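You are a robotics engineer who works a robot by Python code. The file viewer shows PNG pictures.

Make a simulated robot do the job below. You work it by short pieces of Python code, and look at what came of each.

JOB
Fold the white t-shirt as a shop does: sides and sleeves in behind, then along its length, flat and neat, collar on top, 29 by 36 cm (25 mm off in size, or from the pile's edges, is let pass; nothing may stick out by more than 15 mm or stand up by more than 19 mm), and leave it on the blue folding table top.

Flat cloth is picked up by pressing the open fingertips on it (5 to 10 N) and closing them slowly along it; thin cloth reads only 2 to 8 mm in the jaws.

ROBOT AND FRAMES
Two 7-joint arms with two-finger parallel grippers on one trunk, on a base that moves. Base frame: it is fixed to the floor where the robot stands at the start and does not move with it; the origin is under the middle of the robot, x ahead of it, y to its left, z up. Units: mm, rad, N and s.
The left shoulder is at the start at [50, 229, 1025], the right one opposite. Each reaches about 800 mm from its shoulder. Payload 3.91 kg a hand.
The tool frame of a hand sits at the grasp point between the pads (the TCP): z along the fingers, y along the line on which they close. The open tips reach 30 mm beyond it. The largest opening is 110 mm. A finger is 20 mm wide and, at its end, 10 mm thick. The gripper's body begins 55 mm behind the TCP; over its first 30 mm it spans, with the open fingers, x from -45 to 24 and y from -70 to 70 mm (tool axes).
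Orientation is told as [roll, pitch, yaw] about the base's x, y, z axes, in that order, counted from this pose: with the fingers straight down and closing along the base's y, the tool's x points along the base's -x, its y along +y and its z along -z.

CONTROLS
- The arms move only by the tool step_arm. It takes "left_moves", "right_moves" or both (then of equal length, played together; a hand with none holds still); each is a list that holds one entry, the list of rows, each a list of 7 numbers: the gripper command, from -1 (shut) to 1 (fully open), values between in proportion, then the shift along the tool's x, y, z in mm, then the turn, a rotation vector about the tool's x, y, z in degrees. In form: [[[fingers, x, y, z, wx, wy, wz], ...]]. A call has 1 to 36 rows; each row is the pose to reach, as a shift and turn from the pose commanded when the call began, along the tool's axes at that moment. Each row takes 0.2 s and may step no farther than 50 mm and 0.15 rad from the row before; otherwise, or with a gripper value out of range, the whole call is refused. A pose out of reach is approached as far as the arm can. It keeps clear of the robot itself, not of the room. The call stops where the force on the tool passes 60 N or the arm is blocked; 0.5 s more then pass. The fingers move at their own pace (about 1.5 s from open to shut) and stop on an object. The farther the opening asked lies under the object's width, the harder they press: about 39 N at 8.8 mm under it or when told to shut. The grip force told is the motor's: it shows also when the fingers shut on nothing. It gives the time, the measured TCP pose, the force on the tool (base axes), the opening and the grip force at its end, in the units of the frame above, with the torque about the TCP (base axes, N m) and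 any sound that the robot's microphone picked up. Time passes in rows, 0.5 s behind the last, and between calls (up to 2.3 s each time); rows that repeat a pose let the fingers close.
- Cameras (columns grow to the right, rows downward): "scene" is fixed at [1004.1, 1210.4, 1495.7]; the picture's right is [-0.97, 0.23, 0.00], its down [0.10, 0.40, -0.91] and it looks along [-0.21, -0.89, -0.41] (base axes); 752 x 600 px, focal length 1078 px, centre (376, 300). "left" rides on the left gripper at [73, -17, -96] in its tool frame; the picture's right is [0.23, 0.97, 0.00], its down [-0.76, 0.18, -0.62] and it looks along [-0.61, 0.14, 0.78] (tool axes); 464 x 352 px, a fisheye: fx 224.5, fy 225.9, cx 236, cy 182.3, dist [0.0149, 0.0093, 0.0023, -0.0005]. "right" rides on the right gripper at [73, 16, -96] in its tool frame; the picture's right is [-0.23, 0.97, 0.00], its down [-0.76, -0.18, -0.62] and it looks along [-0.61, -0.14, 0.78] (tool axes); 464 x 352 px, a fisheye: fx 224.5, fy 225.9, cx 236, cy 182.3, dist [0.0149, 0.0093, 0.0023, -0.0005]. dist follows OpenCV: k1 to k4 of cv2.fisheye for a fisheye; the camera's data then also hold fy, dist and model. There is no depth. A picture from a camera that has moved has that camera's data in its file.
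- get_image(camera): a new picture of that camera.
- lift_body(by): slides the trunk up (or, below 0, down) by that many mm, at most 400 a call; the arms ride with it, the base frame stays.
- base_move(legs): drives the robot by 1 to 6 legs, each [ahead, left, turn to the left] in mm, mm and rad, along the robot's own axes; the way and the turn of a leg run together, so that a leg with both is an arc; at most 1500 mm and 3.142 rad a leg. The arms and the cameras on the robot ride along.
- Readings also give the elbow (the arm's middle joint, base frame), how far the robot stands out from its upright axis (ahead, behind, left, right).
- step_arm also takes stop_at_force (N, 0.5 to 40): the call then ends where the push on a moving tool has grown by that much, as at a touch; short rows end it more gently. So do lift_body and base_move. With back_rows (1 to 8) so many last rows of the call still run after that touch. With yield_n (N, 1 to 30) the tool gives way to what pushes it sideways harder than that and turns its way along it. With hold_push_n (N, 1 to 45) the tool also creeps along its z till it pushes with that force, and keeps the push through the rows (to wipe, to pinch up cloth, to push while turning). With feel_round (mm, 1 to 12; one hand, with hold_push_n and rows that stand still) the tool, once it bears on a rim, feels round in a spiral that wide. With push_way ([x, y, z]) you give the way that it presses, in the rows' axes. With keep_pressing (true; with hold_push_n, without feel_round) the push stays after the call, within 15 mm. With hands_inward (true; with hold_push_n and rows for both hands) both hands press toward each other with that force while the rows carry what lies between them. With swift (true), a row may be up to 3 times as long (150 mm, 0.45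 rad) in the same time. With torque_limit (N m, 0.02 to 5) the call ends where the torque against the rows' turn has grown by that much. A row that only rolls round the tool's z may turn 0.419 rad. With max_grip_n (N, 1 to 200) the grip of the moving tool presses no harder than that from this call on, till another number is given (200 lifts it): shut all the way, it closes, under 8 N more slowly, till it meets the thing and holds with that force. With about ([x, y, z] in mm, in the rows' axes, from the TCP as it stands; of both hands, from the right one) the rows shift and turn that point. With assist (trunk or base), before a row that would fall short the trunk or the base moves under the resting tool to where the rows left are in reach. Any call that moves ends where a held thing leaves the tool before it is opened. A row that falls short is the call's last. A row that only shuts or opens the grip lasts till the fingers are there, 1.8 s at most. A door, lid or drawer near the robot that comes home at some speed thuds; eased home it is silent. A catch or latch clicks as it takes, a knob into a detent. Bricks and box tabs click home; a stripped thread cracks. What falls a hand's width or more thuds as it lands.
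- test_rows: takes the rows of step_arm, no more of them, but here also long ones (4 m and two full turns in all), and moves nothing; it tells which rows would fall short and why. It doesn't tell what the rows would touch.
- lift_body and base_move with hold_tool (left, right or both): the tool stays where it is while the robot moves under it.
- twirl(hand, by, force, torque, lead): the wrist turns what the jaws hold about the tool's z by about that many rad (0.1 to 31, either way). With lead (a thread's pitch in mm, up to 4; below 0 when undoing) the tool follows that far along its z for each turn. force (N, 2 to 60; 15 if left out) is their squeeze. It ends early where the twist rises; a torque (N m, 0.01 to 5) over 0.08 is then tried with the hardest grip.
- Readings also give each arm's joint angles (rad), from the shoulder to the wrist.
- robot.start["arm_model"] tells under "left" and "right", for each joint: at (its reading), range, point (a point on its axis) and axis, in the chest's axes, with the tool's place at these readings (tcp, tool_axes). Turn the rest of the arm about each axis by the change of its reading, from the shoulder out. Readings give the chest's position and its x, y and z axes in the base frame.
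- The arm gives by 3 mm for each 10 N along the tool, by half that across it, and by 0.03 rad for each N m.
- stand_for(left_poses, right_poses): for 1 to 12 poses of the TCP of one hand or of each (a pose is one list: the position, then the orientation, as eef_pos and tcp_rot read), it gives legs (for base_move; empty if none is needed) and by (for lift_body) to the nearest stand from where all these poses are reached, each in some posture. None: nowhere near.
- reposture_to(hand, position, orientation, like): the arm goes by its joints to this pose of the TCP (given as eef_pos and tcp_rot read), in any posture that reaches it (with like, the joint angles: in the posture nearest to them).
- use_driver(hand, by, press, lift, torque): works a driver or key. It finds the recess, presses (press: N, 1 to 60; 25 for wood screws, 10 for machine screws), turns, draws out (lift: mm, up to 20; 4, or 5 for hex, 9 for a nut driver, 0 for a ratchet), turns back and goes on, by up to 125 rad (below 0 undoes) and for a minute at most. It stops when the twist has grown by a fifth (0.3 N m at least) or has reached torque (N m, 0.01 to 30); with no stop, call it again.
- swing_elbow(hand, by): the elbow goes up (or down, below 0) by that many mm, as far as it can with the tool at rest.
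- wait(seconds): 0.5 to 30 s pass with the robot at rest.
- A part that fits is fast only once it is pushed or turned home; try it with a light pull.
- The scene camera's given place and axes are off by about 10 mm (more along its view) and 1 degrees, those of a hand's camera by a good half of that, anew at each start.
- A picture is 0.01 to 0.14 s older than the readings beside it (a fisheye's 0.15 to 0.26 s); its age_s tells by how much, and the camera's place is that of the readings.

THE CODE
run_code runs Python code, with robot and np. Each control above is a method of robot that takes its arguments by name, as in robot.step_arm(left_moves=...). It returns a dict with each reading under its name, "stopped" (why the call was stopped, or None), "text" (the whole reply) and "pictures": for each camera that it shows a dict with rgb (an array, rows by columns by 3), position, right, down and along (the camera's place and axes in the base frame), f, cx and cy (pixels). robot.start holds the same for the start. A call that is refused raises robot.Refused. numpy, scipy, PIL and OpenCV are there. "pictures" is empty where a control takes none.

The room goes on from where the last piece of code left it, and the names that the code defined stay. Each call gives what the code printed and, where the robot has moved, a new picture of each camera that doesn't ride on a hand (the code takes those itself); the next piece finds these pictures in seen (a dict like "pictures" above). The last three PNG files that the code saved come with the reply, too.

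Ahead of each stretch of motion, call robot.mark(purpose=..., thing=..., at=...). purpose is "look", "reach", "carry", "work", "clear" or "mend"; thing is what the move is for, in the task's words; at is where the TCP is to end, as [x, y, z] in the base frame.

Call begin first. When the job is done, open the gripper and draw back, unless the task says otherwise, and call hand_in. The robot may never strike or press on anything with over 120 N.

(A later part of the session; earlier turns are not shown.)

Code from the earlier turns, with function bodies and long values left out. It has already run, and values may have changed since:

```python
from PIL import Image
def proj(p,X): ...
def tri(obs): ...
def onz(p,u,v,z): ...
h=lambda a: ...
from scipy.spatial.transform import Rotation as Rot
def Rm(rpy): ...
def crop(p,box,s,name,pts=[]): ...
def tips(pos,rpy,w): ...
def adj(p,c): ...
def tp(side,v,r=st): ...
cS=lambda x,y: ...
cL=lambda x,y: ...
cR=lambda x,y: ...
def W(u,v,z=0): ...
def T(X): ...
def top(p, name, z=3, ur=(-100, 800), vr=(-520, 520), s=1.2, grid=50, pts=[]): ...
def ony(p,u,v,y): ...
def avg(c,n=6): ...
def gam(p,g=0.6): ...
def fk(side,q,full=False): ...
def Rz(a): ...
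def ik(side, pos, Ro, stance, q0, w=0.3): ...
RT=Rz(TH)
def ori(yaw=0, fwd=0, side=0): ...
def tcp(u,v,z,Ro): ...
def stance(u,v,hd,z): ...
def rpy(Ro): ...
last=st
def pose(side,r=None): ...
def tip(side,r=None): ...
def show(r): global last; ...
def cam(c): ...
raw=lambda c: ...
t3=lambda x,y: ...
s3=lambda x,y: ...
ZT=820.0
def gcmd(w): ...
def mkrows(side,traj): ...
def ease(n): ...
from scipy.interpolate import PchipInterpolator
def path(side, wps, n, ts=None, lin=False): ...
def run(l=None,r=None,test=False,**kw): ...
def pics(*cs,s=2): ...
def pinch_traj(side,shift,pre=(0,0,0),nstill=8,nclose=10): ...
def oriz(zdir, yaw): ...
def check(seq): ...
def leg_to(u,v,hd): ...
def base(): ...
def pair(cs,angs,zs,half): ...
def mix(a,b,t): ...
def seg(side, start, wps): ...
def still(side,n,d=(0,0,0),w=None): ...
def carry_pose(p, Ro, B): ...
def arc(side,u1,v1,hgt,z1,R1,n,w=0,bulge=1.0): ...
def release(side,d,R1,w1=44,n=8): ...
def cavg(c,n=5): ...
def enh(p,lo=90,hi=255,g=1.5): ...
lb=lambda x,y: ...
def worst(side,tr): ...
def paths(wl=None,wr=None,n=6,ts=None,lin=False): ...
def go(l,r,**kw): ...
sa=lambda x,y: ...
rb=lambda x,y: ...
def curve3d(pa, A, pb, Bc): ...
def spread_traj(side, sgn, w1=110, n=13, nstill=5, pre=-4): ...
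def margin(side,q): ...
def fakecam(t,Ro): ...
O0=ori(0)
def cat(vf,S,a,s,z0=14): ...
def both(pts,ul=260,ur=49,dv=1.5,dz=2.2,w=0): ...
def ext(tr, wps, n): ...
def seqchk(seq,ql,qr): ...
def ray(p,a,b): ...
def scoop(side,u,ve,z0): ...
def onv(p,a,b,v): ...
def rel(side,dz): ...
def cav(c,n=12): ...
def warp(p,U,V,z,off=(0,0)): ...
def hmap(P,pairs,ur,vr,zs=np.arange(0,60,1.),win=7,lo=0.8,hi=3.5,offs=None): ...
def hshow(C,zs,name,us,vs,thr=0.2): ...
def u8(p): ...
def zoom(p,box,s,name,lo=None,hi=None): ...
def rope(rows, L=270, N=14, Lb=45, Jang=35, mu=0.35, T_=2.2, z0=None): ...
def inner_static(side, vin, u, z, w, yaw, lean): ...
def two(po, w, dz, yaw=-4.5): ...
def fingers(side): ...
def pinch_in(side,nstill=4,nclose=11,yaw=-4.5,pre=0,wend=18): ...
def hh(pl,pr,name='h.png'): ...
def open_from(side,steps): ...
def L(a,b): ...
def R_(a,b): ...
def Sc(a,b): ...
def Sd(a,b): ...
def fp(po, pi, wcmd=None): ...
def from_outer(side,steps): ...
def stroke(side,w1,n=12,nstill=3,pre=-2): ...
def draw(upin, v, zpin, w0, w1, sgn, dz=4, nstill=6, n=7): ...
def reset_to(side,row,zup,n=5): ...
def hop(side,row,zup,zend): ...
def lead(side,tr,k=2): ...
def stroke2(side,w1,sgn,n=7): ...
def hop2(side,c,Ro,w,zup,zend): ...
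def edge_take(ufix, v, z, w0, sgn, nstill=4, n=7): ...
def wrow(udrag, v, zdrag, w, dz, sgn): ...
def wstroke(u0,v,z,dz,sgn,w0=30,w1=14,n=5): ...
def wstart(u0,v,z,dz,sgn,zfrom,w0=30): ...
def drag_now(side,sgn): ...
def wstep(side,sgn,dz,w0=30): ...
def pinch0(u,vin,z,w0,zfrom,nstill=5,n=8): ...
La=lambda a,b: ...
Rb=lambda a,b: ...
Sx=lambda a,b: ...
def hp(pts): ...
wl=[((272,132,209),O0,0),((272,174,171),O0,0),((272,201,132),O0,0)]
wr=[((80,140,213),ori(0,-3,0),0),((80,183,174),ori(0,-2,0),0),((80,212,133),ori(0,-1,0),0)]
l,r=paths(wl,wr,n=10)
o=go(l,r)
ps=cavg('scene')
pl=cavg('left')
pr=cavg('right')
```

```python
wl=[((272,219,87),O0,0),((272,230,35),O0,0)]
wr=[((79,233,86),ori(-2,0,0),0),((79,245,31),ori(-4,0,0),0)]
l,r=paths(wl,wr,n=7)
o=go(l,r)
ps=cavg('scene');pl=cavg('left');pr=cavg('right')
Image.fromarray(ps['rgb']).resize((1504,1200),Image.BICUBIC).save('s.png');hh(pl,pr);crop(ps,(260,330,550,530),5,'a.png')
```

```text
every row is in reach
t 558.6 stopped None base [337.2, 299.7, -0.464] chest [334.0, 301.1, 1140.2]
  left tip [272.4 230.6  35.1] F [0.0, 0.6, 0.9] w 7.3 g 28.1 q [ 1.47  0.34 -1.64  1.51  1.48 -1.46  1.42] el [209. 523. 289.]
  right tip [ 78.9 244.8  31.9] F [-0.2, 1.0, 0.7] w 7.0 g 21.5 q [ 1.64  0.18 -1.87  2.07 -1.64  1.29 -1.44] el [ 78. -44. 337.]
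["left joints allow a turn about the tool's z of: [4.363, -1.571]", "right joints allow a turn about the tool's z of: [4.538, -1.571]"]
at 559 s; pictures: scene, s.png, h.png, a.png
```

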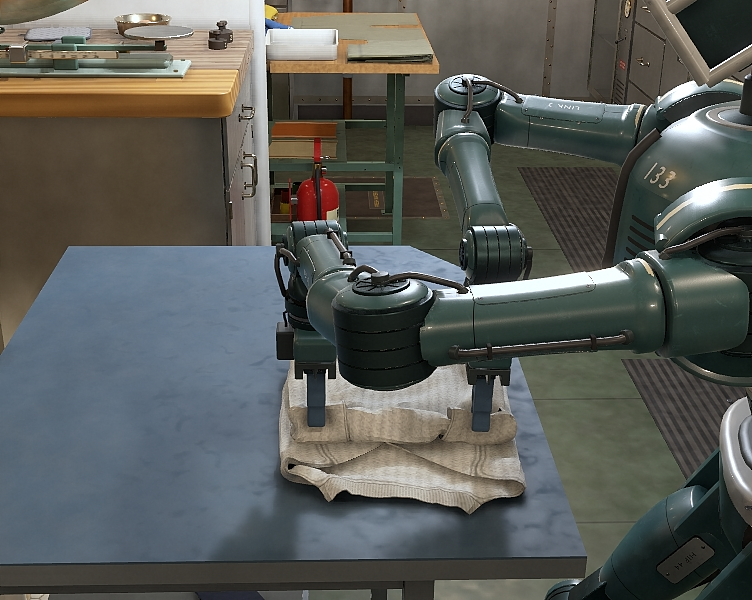

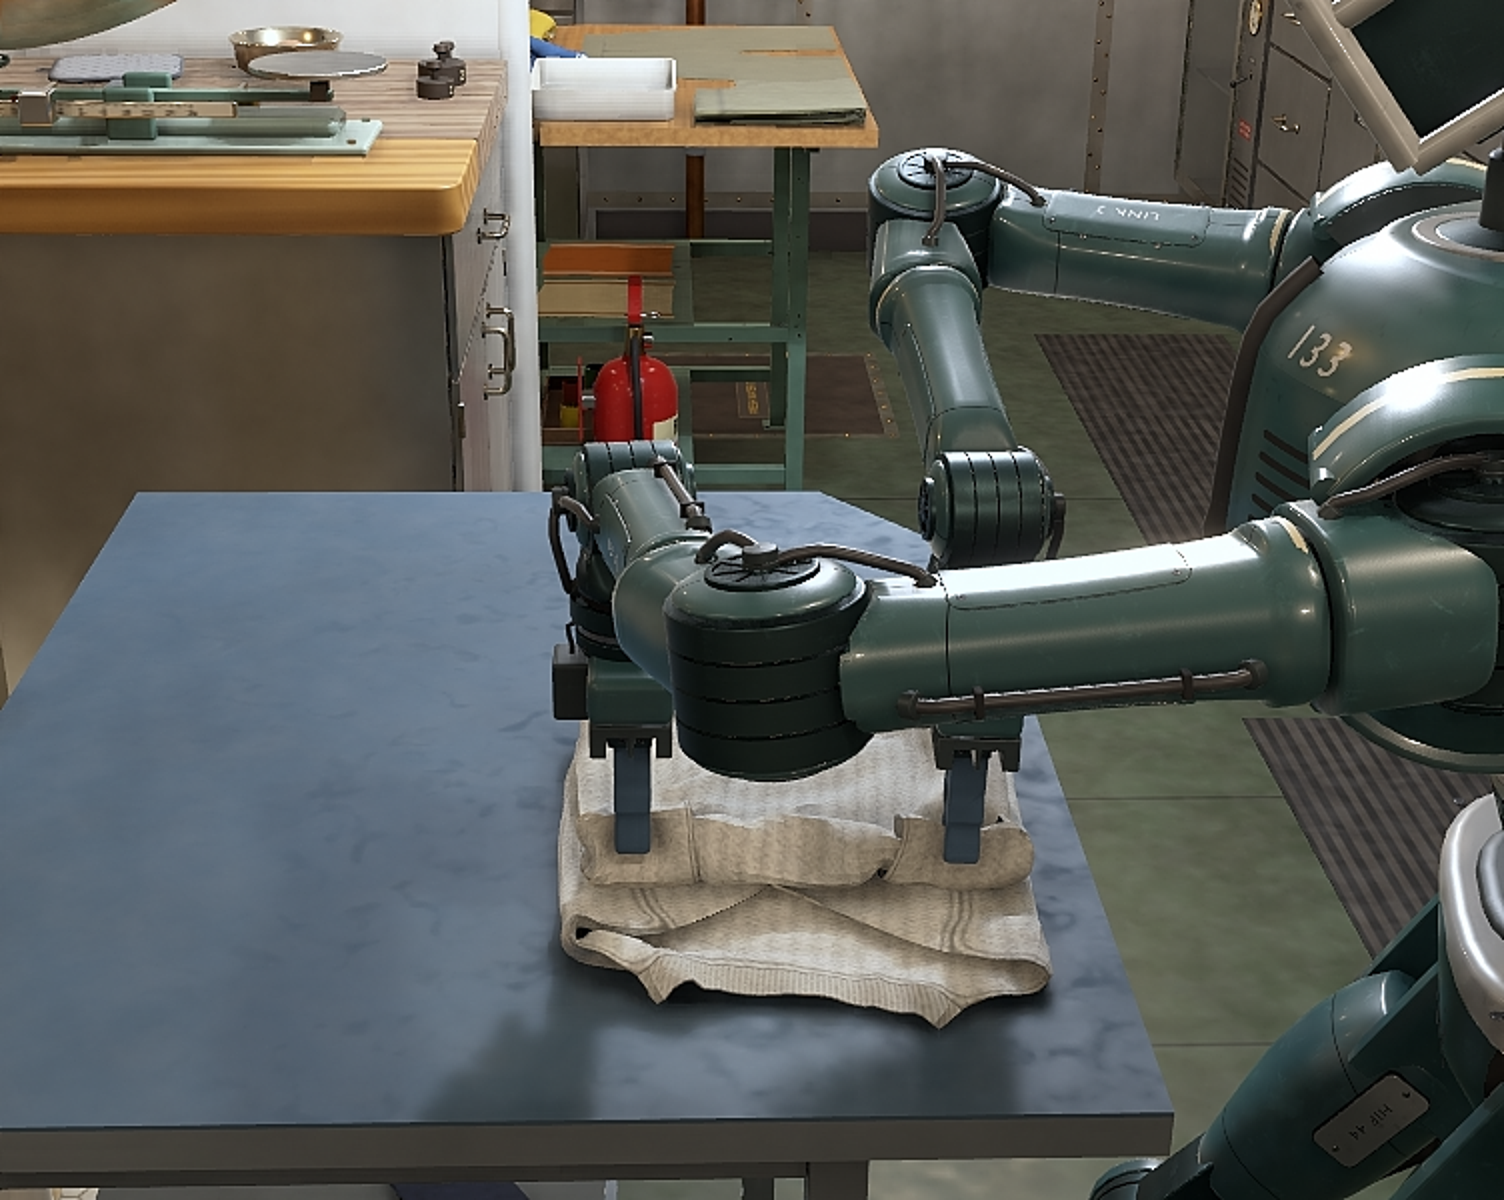

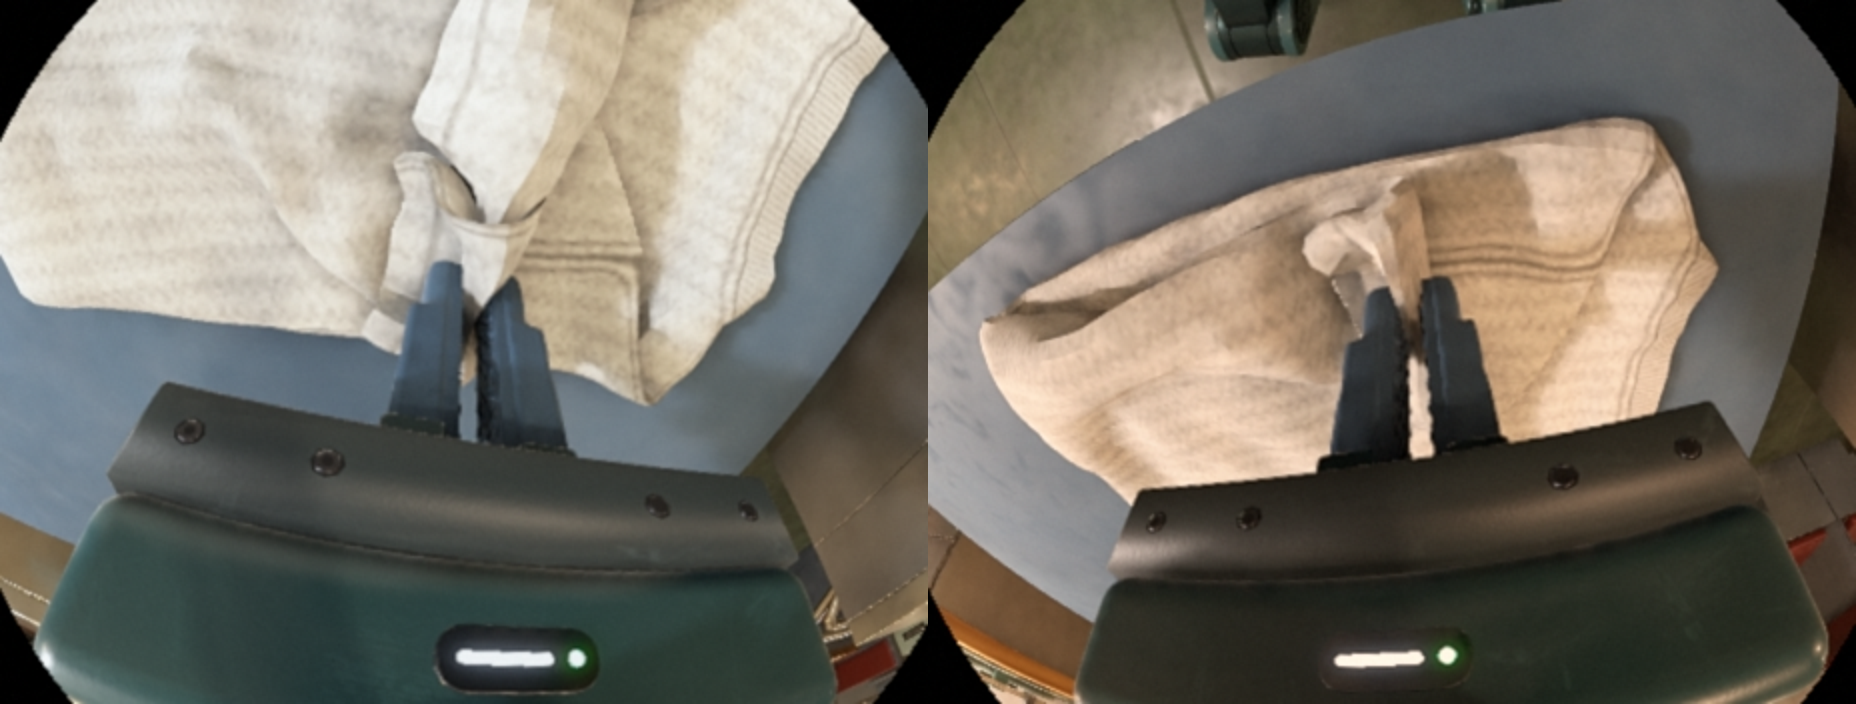

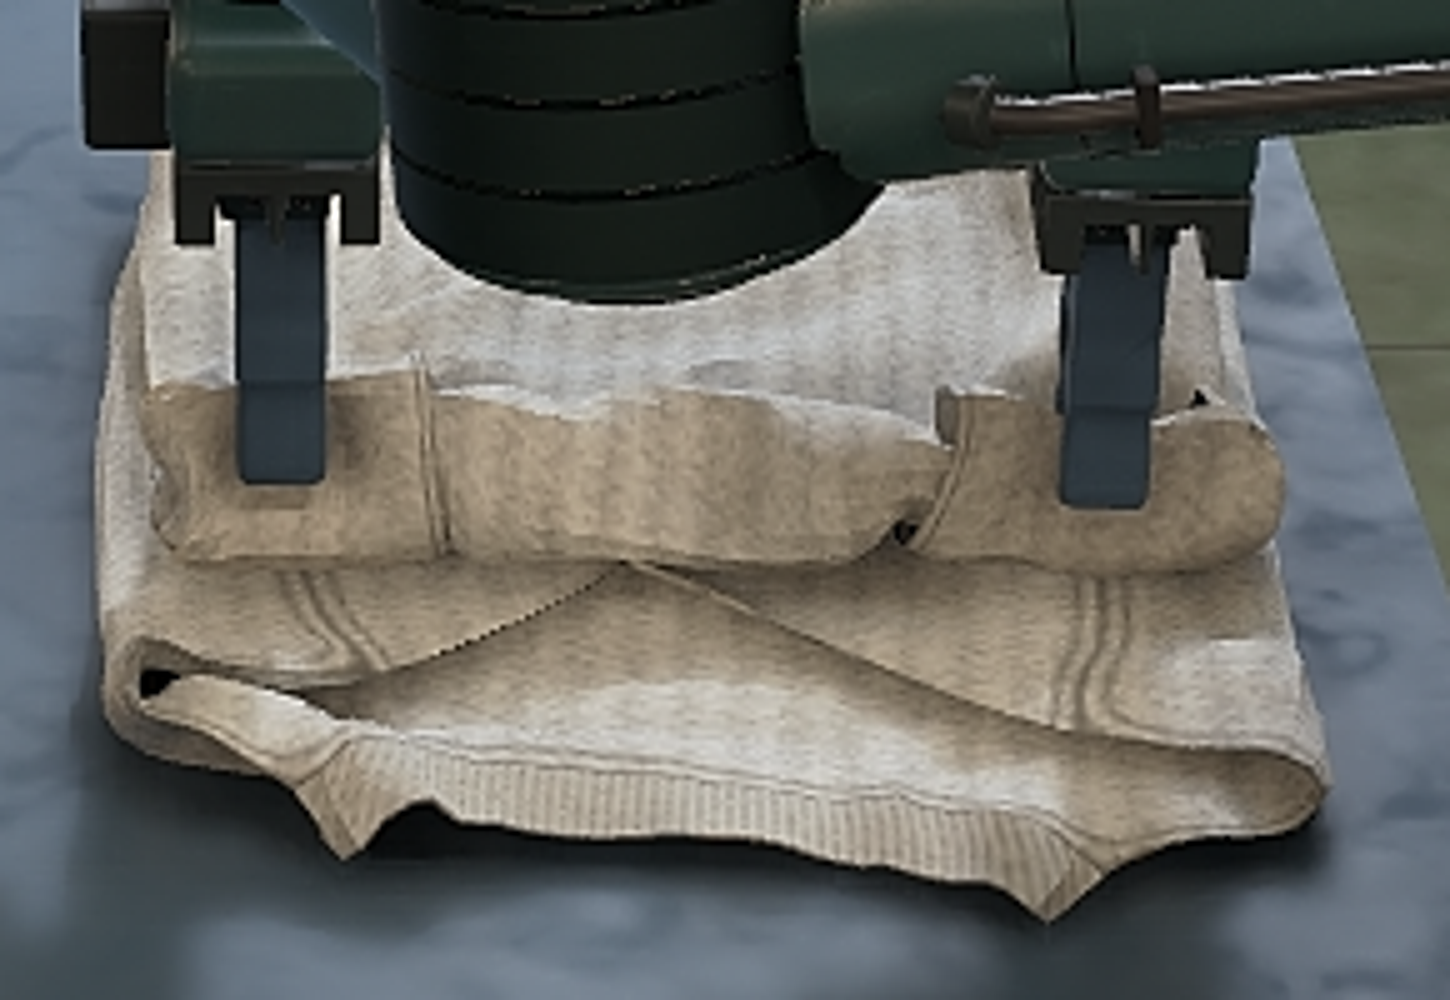

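```python
ql=np.array(last['left_joint angles']);qr=np.array(last['right_joint angles'])
for bv in (400,450):
  seqchk([((-205,bv,-14,1140),(272,79,v,z,t)) for v,z,t in [(238,32,0),(255,24,-40),(225,55,-40),(215,25,10),(345,35,25)]],ql,qr)
for z in (25,35,45):
    print(z,[T(onz(pl,a,b,ZT+z)).round()[:2] for a,b in [(197,78),(193,147),(182,160),(207,60),(227,1)]],[T(onz(pr,a,b,ZT+z)).round()[:2] for a,b in [(187,118),(200,138),(215,168)]])
crop(pl,(150,0,300,200),6,'a.png');crop(pr,(160,60,290,200),7,'b.png')
```

```text
(-205, 400, -14) (238, 32, 0) [ 1.46  0.04 -1.63  1.17  1.49 -1.47  1.38] 0.0 [196. 527. 285.] | [ 1.7   0.54 -1.95  2.22 -1.68  1.26 -1.71] 0.0 [ 19. -41. 347.]
(-205, 400, -14) (255, 24, -40) [ 1.18  0.53 -1.44  1.63  1.43 -0.84  1.25] 0.0 [182. 682. 215.] | [ 1.69 -0.1  -2.08  1.88 -1.52  1.73 -1.44] 0.0 [ 96. 138. 345.]
(-205, 400, -14) (225, 55, -40) [ 1.24  0.45 -1.43  1.59  1.44 -0.89  1.31] 0.0 [192. 656. 229.] | [ 1.77  0.01 -2.05  1.99 -1.5   1.75 -1.47] 0.0 [ 88. 105. 372.]
(-205, 400, -14) (215, 25, 10) [ 1.44 -0.22 -1.64  0.8   1.45 -1.62  1.27] 0.0 [165. 455. 279.] | [ 1.66  0.77 -1.97  2.24 -1.67  1.1  -1.92] 0.0 [-32. -87. 334.]
(-205, 400, -14) (345, 35, 25) [ 1.49  0.07 -1.74  1.21  1.48 -1.81  1.39] 0.0 [200. 538. 291.] | [ 1.53  0.52 -1.85  2.19 -1.71  0.92 -1.72] 0.0 [ 24. -35. 304.]
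(-205, 450, -14) (238, 32, 0) [ 1.45 -0.16 -1.63  0.89  1.5  -1.47  1.3 ] 0.0 [174. 520. 283.] | [ 1.72  0.72 -1.99  2.25 -1.69  1.25 -1.86] 0.0 [-22. -28. 348.]
(-205, 450, -14) (255, 24, -40) [ 1.18  0.37 -1.43  1.5   1.39 -0.86  1.28] 0.0 [188. 685. 209.] | [ 1.7   0.06 -2.12  1.99 -1.61  1.72 -1.47] 0.0 [ 88. 140. 349.]
(-205, 450, -14) (225, 55, -40) [ 1.24  0.29 -1.41  1.44  1.41 -0.91  1.32] 0.0 [194. 657. 224.] | [ 1.79  0.17 -2.1   2.09 -1.59  1.74 -1.52] 0.0 [ 74. 107. 376.]
(-205, 450, -14) (215, 25, 10) [ 1.41 -0.35 -1.57  0.61  1.37 -1.59  1.22] 16.4 [141. 470. 274.] | [ 1.7   0.93 -2.02  2.23 -1.63  1.1  -2.11] 0.0 [-75. -63. 338.]
(-205, 450, -14) (345, 35, 25) [ 1.44 -0.11 -1.67  0.96  1.4  -1.85  1.32] 0.0 [180. 535. 278.] | [ 1.58  0.69 -1.9   2.23 -1.63  0.89 -1.89] 0.0 [-13. -23. 315.]
25 [array([236., 198.]), array([286., 203.]), array([299., 196.]), array([223., 202.]), array([186., 206.])] [array([ 46., 217.]), array([ 63., 220.]), array([ 89., 221.])]
35 [array([233., 199.]), array([280., 204.]), array([292., 197.]), array([222., 203.]), array([187., 206.])] [array([ 43., 221.]), array([ 58., 223.]), array([ 83., 224.])]
45 [array([231., 200.]), array([274., 204.]), array([285., 199.]), array([220., 204.]), array([188., 207.])] [array([ 39., 224.]), array([ 54., 226.]), array([ 76., 228.])]
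at 559 s; pictures: a.png, b.png
```

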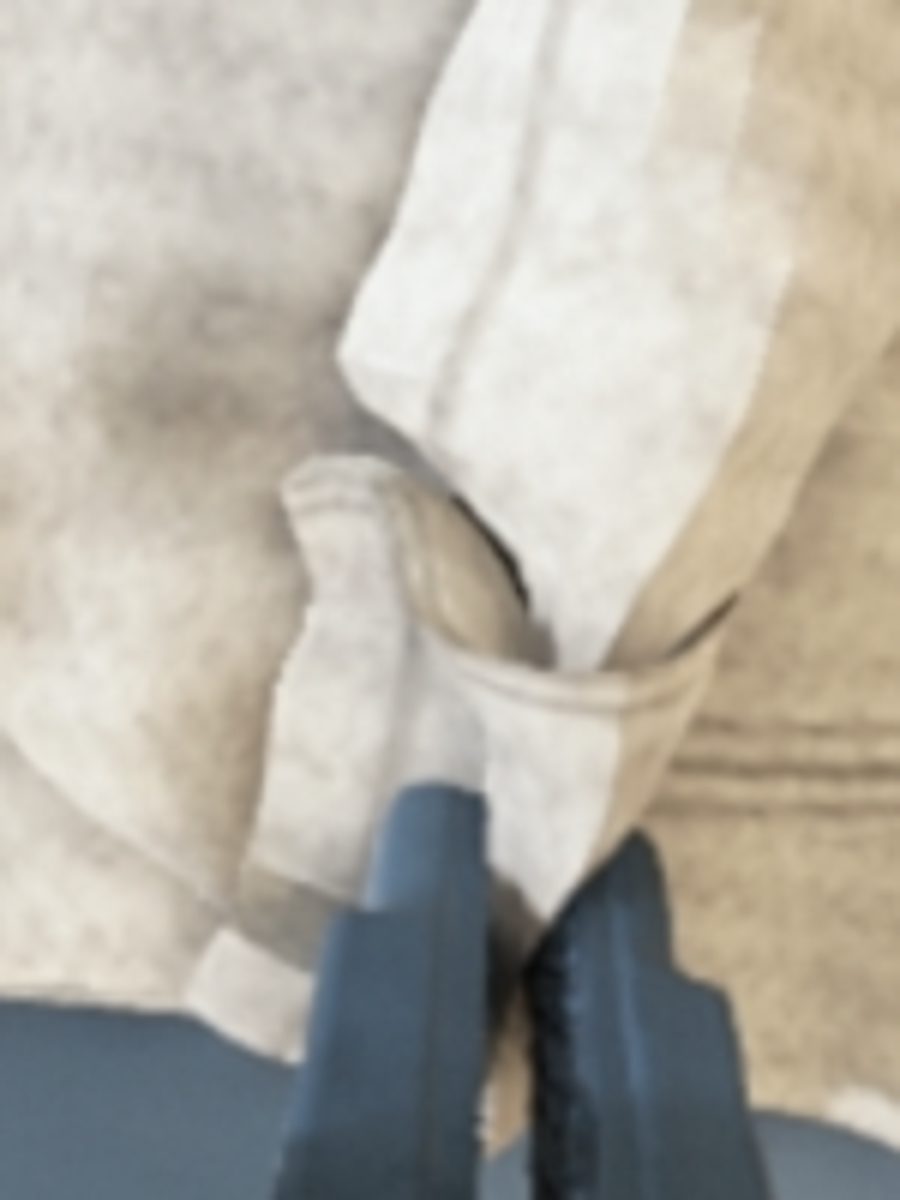

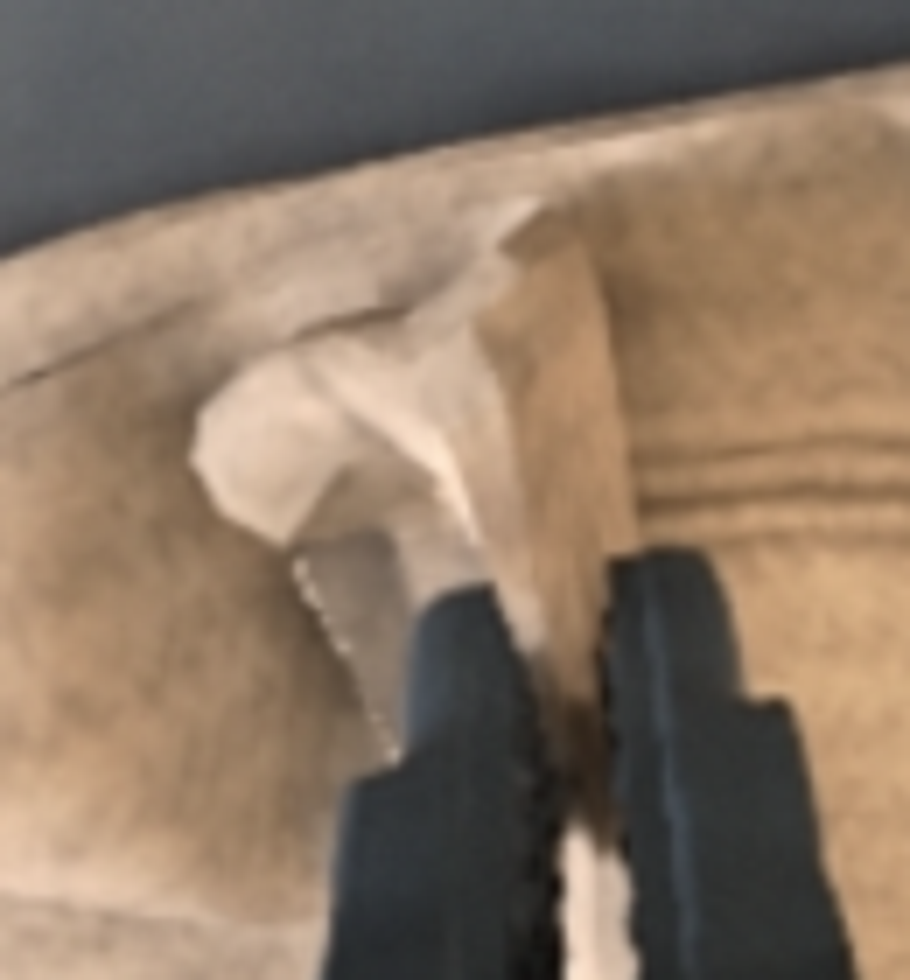

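```python
robot.mark(purpose="work",thing="white t-shirt: lay the hem down and let it go",at=tcp(272,250,29,ori(0,0,-40)).tolist())
o=robot.base_move(legs=[leg_to(-205,395,-14)],hold_tool='both');show(o);print(base())
Rt=ori(0,0,-40);yt=RT.T@Rt[:,1]
l,r=paths([((272,251,29),Rt,0)],[((79,263,26),Rt,0)],n=7)
for tr in (l,r):
    p=tr[-1][0]
    tr+=[(p-yt*(w-7)/2,Rt,w) for w in (18,32,46,60,60)]
o=go(l,r)
ps=cavg('scene');pl=cavg('left');pr=cavg('right')
hh(pl,pr);crop(ps,(260,330,550,530),5,'a.png')
```

```text
t 561.3 stopped None base [349.9, 394.1, -0.462] chest [350.0, 392.0, 1140.6]
  left tip [272.5 228.8  35.4] F [-0.2, 0.8, 0.4] w 7.3 g 28.5 q [ 1.47  0.02 -1.64  1.13  1.51 -1.47  1.35] el [192. 516. 288.]
  right tip [ 79.1 243.   32.1] F [-0.6, 1.4, 0.7] w 7.0 g 22.1 q [ 1.68  0.51 -1.93  2.2  -1.68  1.26 -1.63] el [ 23. -37. 344.]
[-208.7  397.   -14.1]
every row is in reach
t 564.2 stopped None base [349.9, 394.2, -0.462] chest [350.1, 392.0, 1140.7]
  left tip [272.4 229.9  46. ] F [-0.5, 0.8, 0.0] w 59.9 g 0.0 q [ 1.23  0.48 -1.44  1.59  1.45 -0.87  1.27] el [187. 660. 227.]
  right tip [ 79.1 243.   42.7] F [-0.7, 1.2, 0.1] w 59.9 g 0.1 q [ 1.72 -0.06 -2.05  1.91 -1.51  1.75 -1.46] el [ 91. 121. 358.]
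["left joints allow a turn about the tool's z of: [4.189, -1.745]", "right joints allow a turn about the tool's z of: [4.538, -1.396]"]
at 571 s; pictures: scene, h.png, a.png
```

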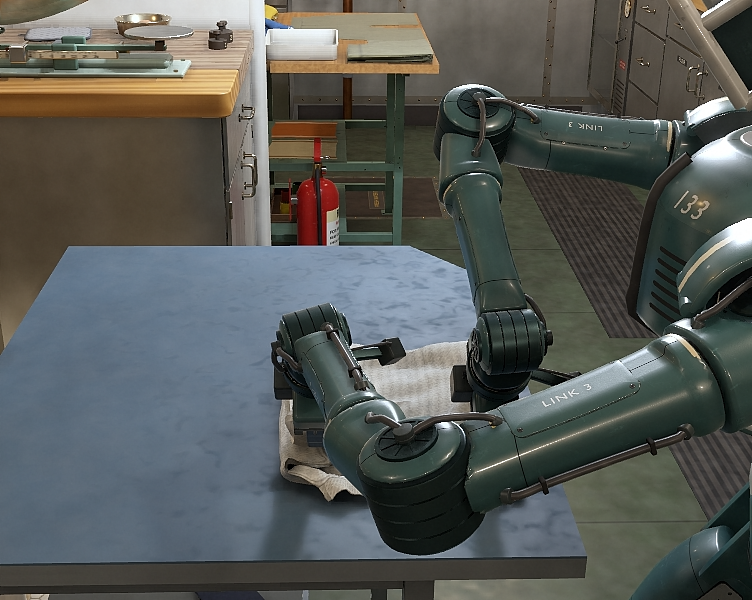

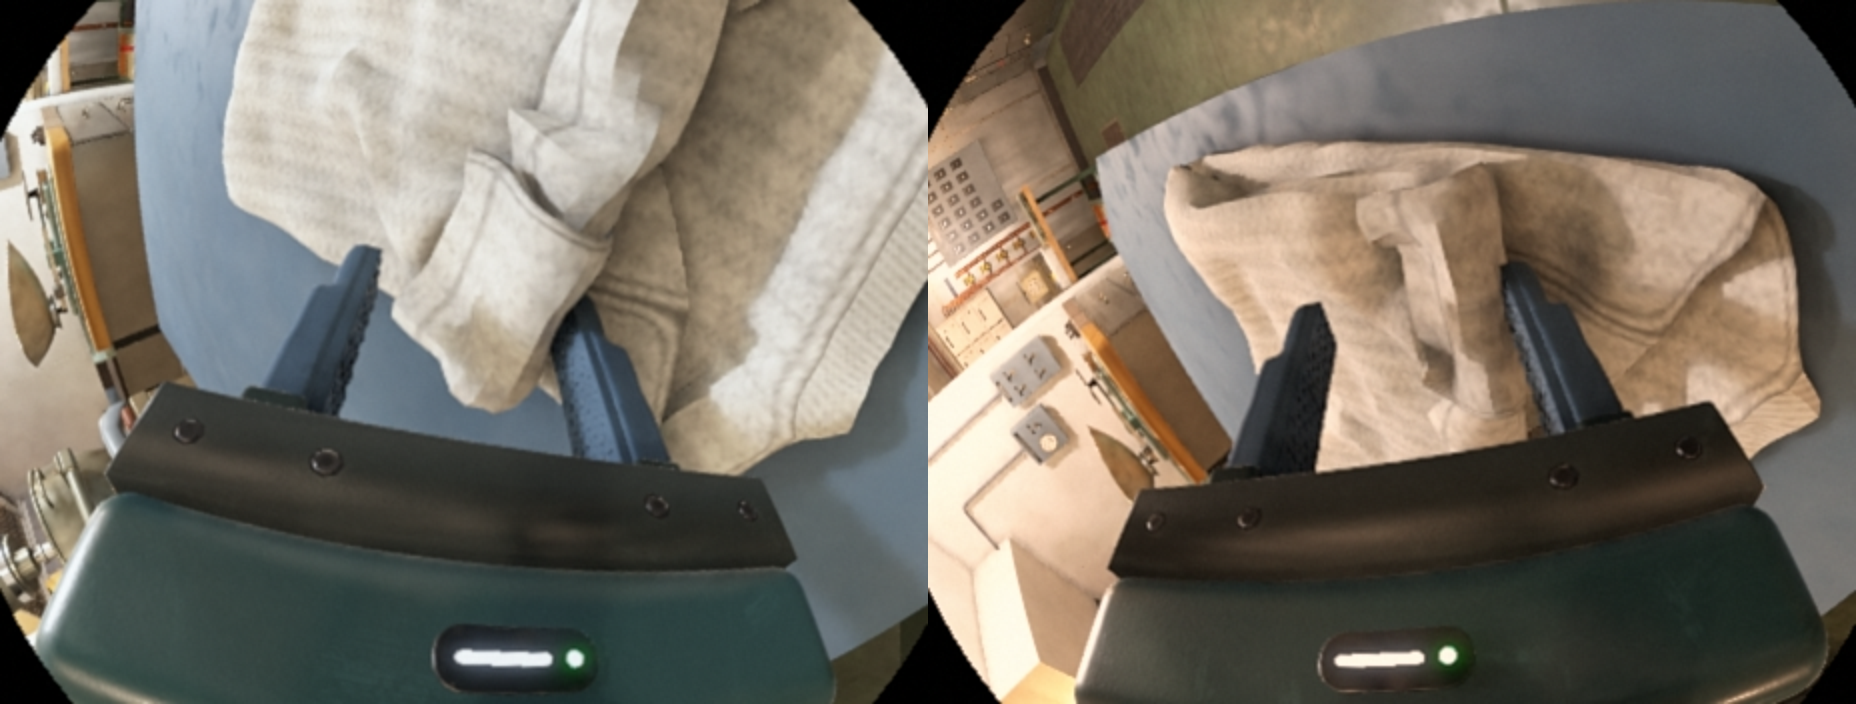

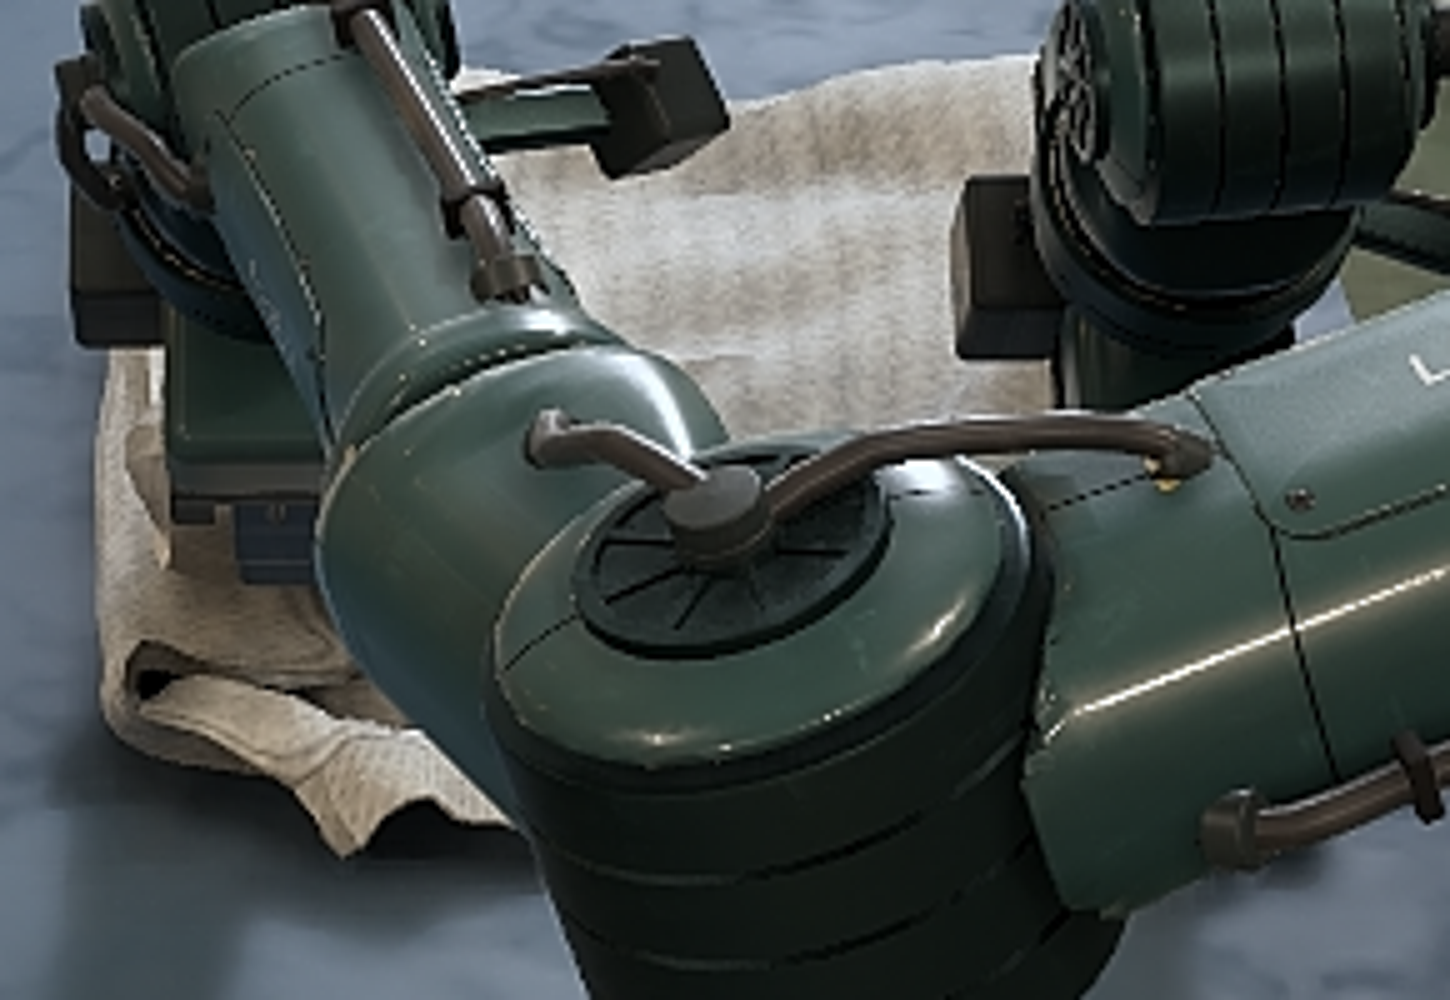

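```python
for z in (30,40,50,60):
    print(z,[T(onz(pl,a,b,ZT+z)).round()[:2] for a,b in [(233,77),(197,152),(255,56)]],[T(onz(pr,a,b,ZT+z)).round()[:2] for a,b in [(215,103),(238,130),(250,190)]])
ks=[((205,66),(262,29)),((203,61),(275,32)),((201,53),(285,35)),((199,45),(293,39)),((198,36),(298,43)),((199,28),(301,47)),((203,24),(303,50))]
l=[fp((272,a[0],a[1]),(272,b[0],b[1])) for a,b in ks]
r=[fp((76,a[0]+12,a[1]-3),(76,b[0]+13,b[1]-3.5)) for a,b in ks]
l.append(l[-1]);r.append(r[-1])
print([round(x[2]) for x in l],worst('left',l),worst('right',r))
for tr in (l,):
    print([round(np.degrees(Rot.from_matrix(tr[i][1].T@tr[i+1][1]).magnitude()),1) for i in range(len(tr)-1)])
```

```text
30 [array([234., 204.]), array([310., 183.]), array([215., 217.])] [array([ 49., 217.]), array([ 69., 233.]), array([129., 229.])]
40 [array([232., 212.]), array([301., 192.]), array([214., 224.])] [array([ 44., 229.]), array([ 63., 243.]), array([116., 240.])]
50 [array([229., 219.]), array([292., 202.]), array([213., 230.])] [array([ 39., 241.]), array([ 56., 253.]), array([103., 250.])]
60 [array([226., 227.]), array([283., 211.]), array([212., 237.])] [array([ 35., 253.]), array([ 49., 264.]), array([ 91., 261.])]
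[68, 78, 86, 94, 100, 104, 103, 103] 1.3300662101882244 1.309677283218665
[np.float64(11.1), np.float64(9.8), np.float64(8.4), np.float64(7.7), np.float64(6.5), np.float64(4.0), np.float64(0.0)]
at 571 s; pictures: none, as the robot has not moved
```

```python
def fpath(side,u,ks,n,start=True,lin=False):
    pi0,po0=fingers(side)
    A=[np.r_[po0,pi0]] if start else []
    for a,b in ks:
        a=np.array(a,float);b=np.array(b,float)
        A.append(np.r_[a if len(a)==3 else np.r_[u,a],b if len(b)==3 else np.r_[u,b]])
    A=np.array(A);d=np.r_[0,np.cumsum(np.linalg.norm(np.diff(A,axis=0),axis=1)+1e-3)];f=PchipInterpolator(d/d[-1],A)
    t=np.arange(1,n+1)/n if lin else np.clip(ease(n),0,1)
    out=[]
    for s in t:
        x=f(s);c,Ro,w=fp(x[:3],x[3:]);out.append((c,Ro,min(w,110)))
    return out
kl=[((200,65),(266,30)),((193,56),(280,34)),((188,40),(291,41)),((190,25),(295,49))]
kr=[((214,61),(279,27)),((209,52),(293,31)),((206,37),(305,38)),((209,23),(311,47))]
l=fpath('left',272,kl,13);r=fpath('right',76,kr,13)
print(worst('left',l),worst('right',r),[round(x[2]) for x in l])
robot.mark(purpose="work",thing="white t-shirt: unroll the hem edge",at=tcp(*l[-1][0],l[-1][1]).tolist())
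o=go(l,r)
ps=cavg('scene');pl=cavg('left');pr=cavg('right')
hh(pl,pr);crop(ps,(260,330,550,530),5,'a.png');print(fingers('left'),fingers('right'))
```

```text
0.6710065861429689 0.6771849070794694 [63, 67, 72, 77, 83, 89, 94, 99, 103, 105, 106, 107, 108]
every row is in reach
t 574.8 stopped None base [349.9, 394.2, -0.462] chest [350.1, 391.9, 1140.6]
  left tip [271.3 242.9  36.5] F [0.0, 0.2, 0.0] w 106.4 g 0.0 q [ 1.48 -0.12 -1.69  0.94  1.51 -1.66  1.31] el [176. 475. 291.]
  right tip [ 75.9 259.7  35.2] F [-0.3, 1.0, -0.1] w 103.3 g 0.1 q [ 1.61  0.65 -1.87  2.23 -1.67  1.11 -1.8 ] el [ -6. -69. 323.]
["left joints allow a turn about the tool's z of: [4.189, -1.571]", "right joints allow a turn about the tool's z of: [4.887, -1.222]"]
(array([271.278, 294.778,  48.443]), array([271.353, 191.108,  24.497])) (array([ 75.934, 310.011,  46.723]), array([ 75.775, 209.292,  23.776]))
at 582 s; pictures: scene, h.png, a.png
```

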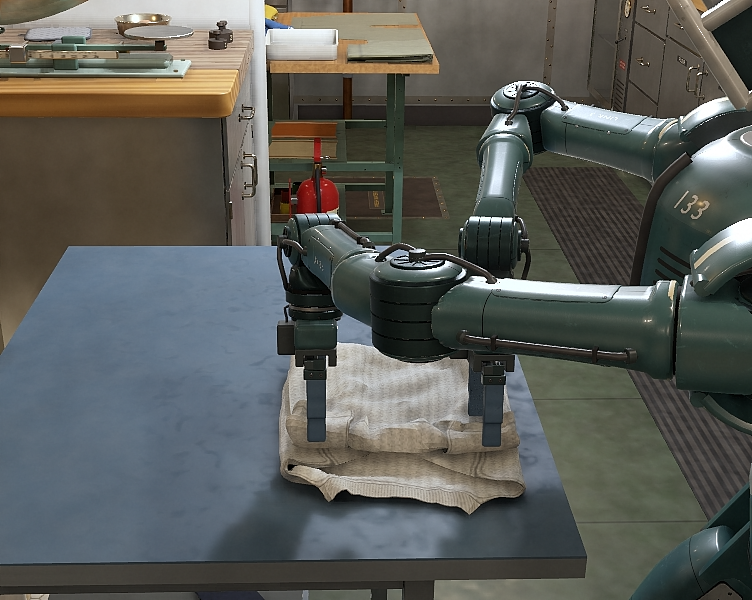

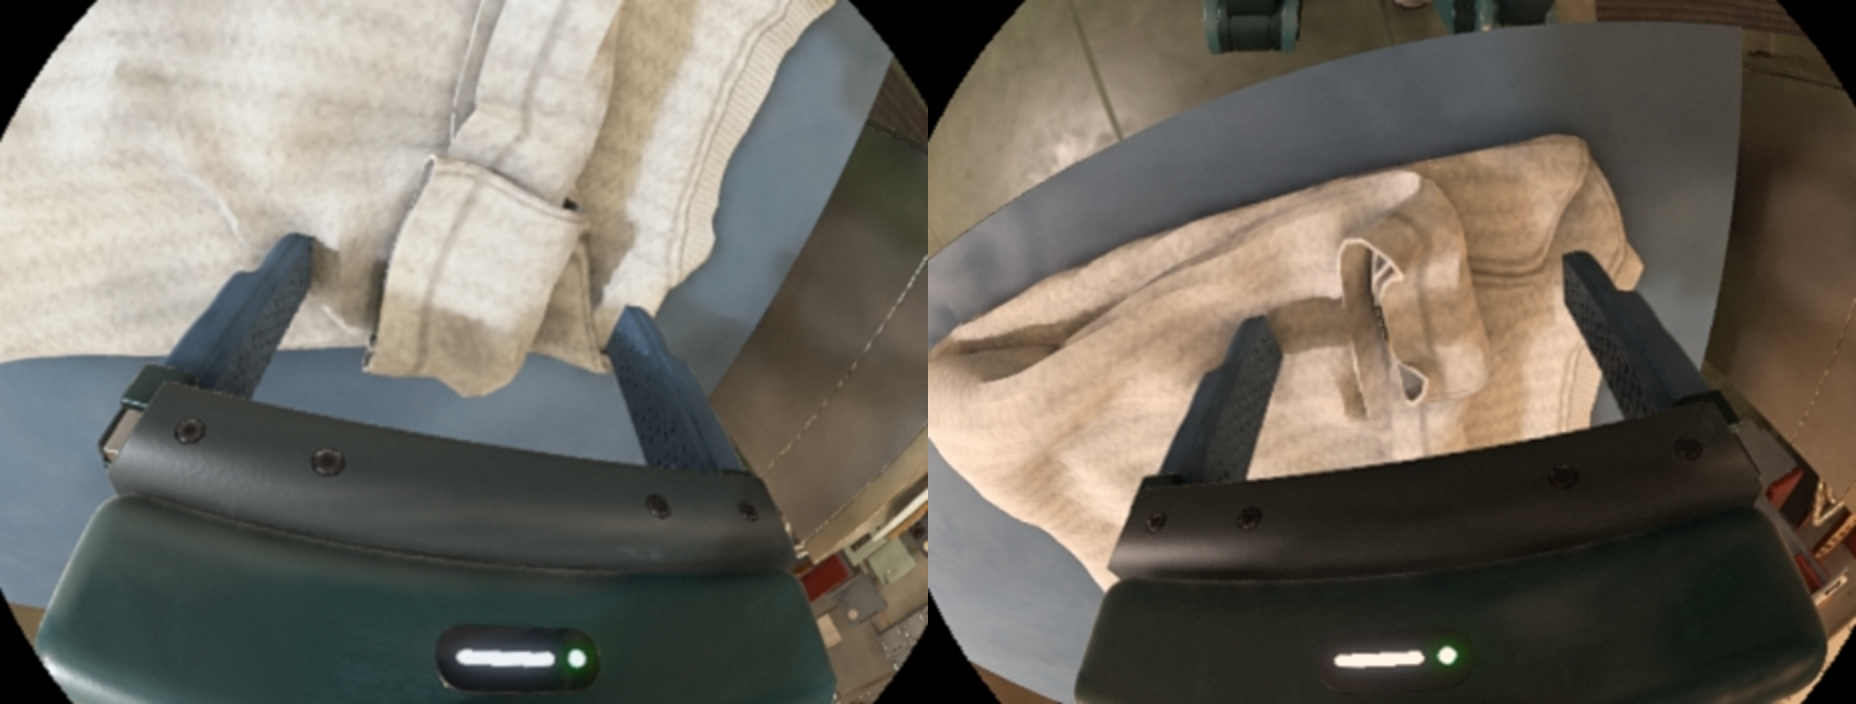

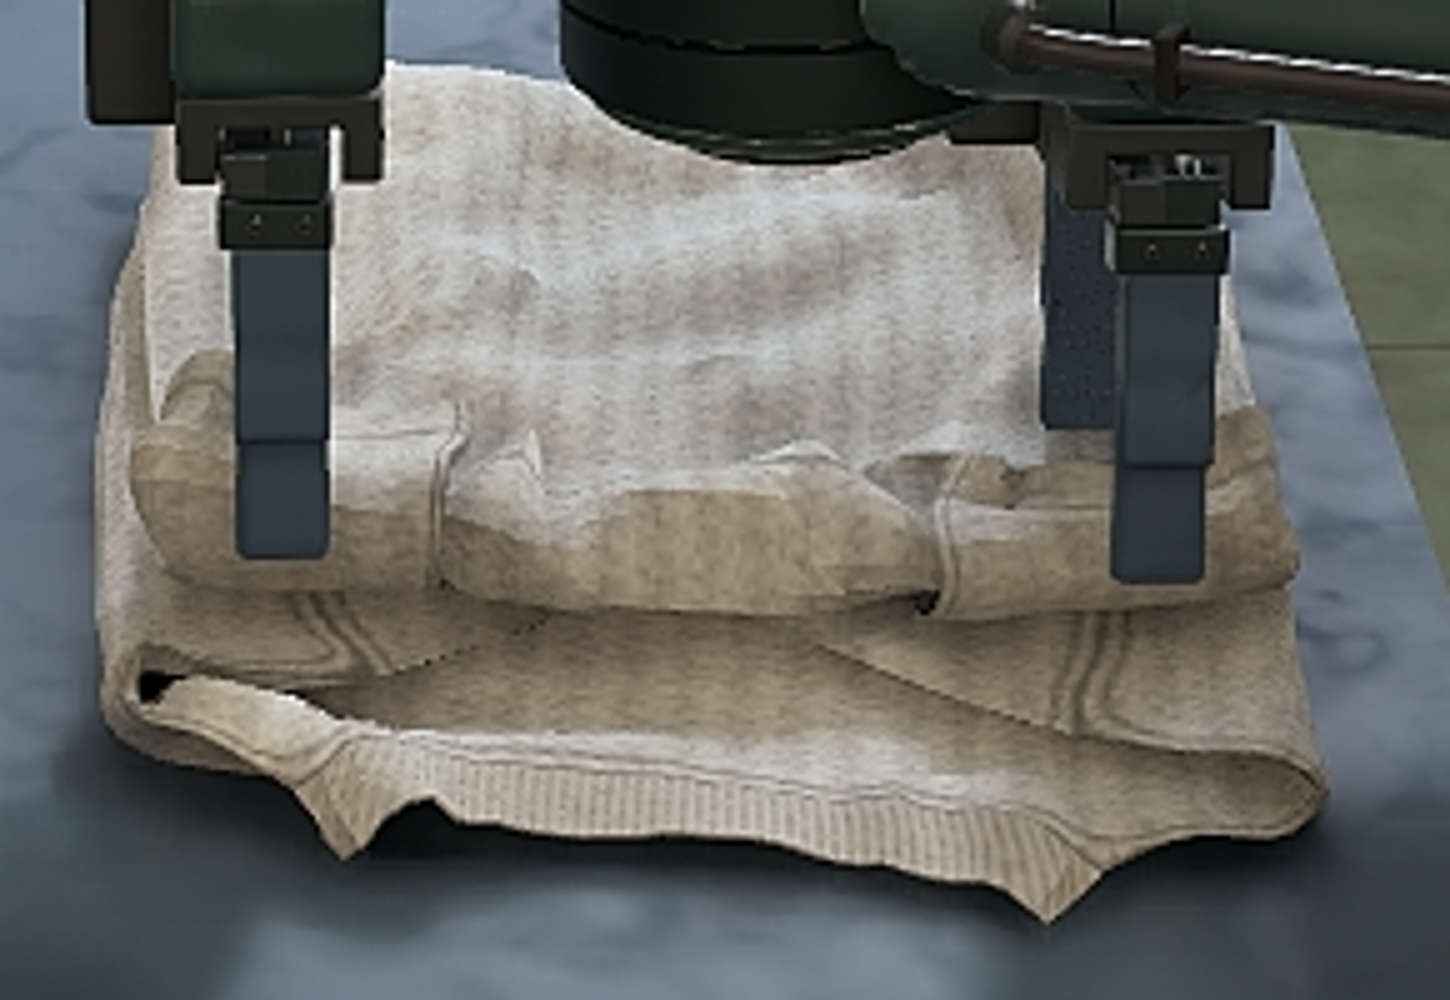

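```python
def sweep(u,pts,t=15,w=104):
    return [((v,z),(v+w*np.cos(np.radians(t)),z+w*np.sin(np.radians(t)))) for v,z in pts]
l=fpath('left',272,sweep(272,[(215,22),(255,21),(294,20)]),16);r=fpath('right',76,sweep(76,[(232,19),(270,17),(308,16)]),16)
o=go(l,r)
ps=cavg('scene');pl=cavg('left');pr=cavg('right')
hh(pl,pr);crop(ps,(260,330,550,530),5,'a.png');print(fingers('left'),fingers('right'))
```

```text
every row is in reach
t 588.9 stopped None base [349.9, 394.2, -0.462] chest [350.1, 392.0, 1139.8]
  left tip [271.9 344.2  33.7] F [-0.1, -0.2, 0.3] w 103.6 g 0.2 q [ 1.52  0.21 -1.73  1.37  1.51 -1.65  1.42] el [205. 575. 300.]
  right tip [ 76.  358.5  29.4] F [-0.5, 0.3, 0.5] w 103.3 g 0.1 q [ 1.55  0.33 -1.82  2.12 -1.73  1.1  -1.58] el [ 56.   9. 308.]
["left joints allow a turn about the tool's z of: [4.363, -1.571]", "right joints allow a turn about the tool's z of: [4.712, -1.396]"]
(array([271.665, 394.215,  47.141]), array([272.115, 294.152,  20.307])) (array([ 75.884, 408.351,  42.802]), array([ 76.026, 308.576,  16.046]))
at 589 s; pictures: scene, h.png, a.png
```

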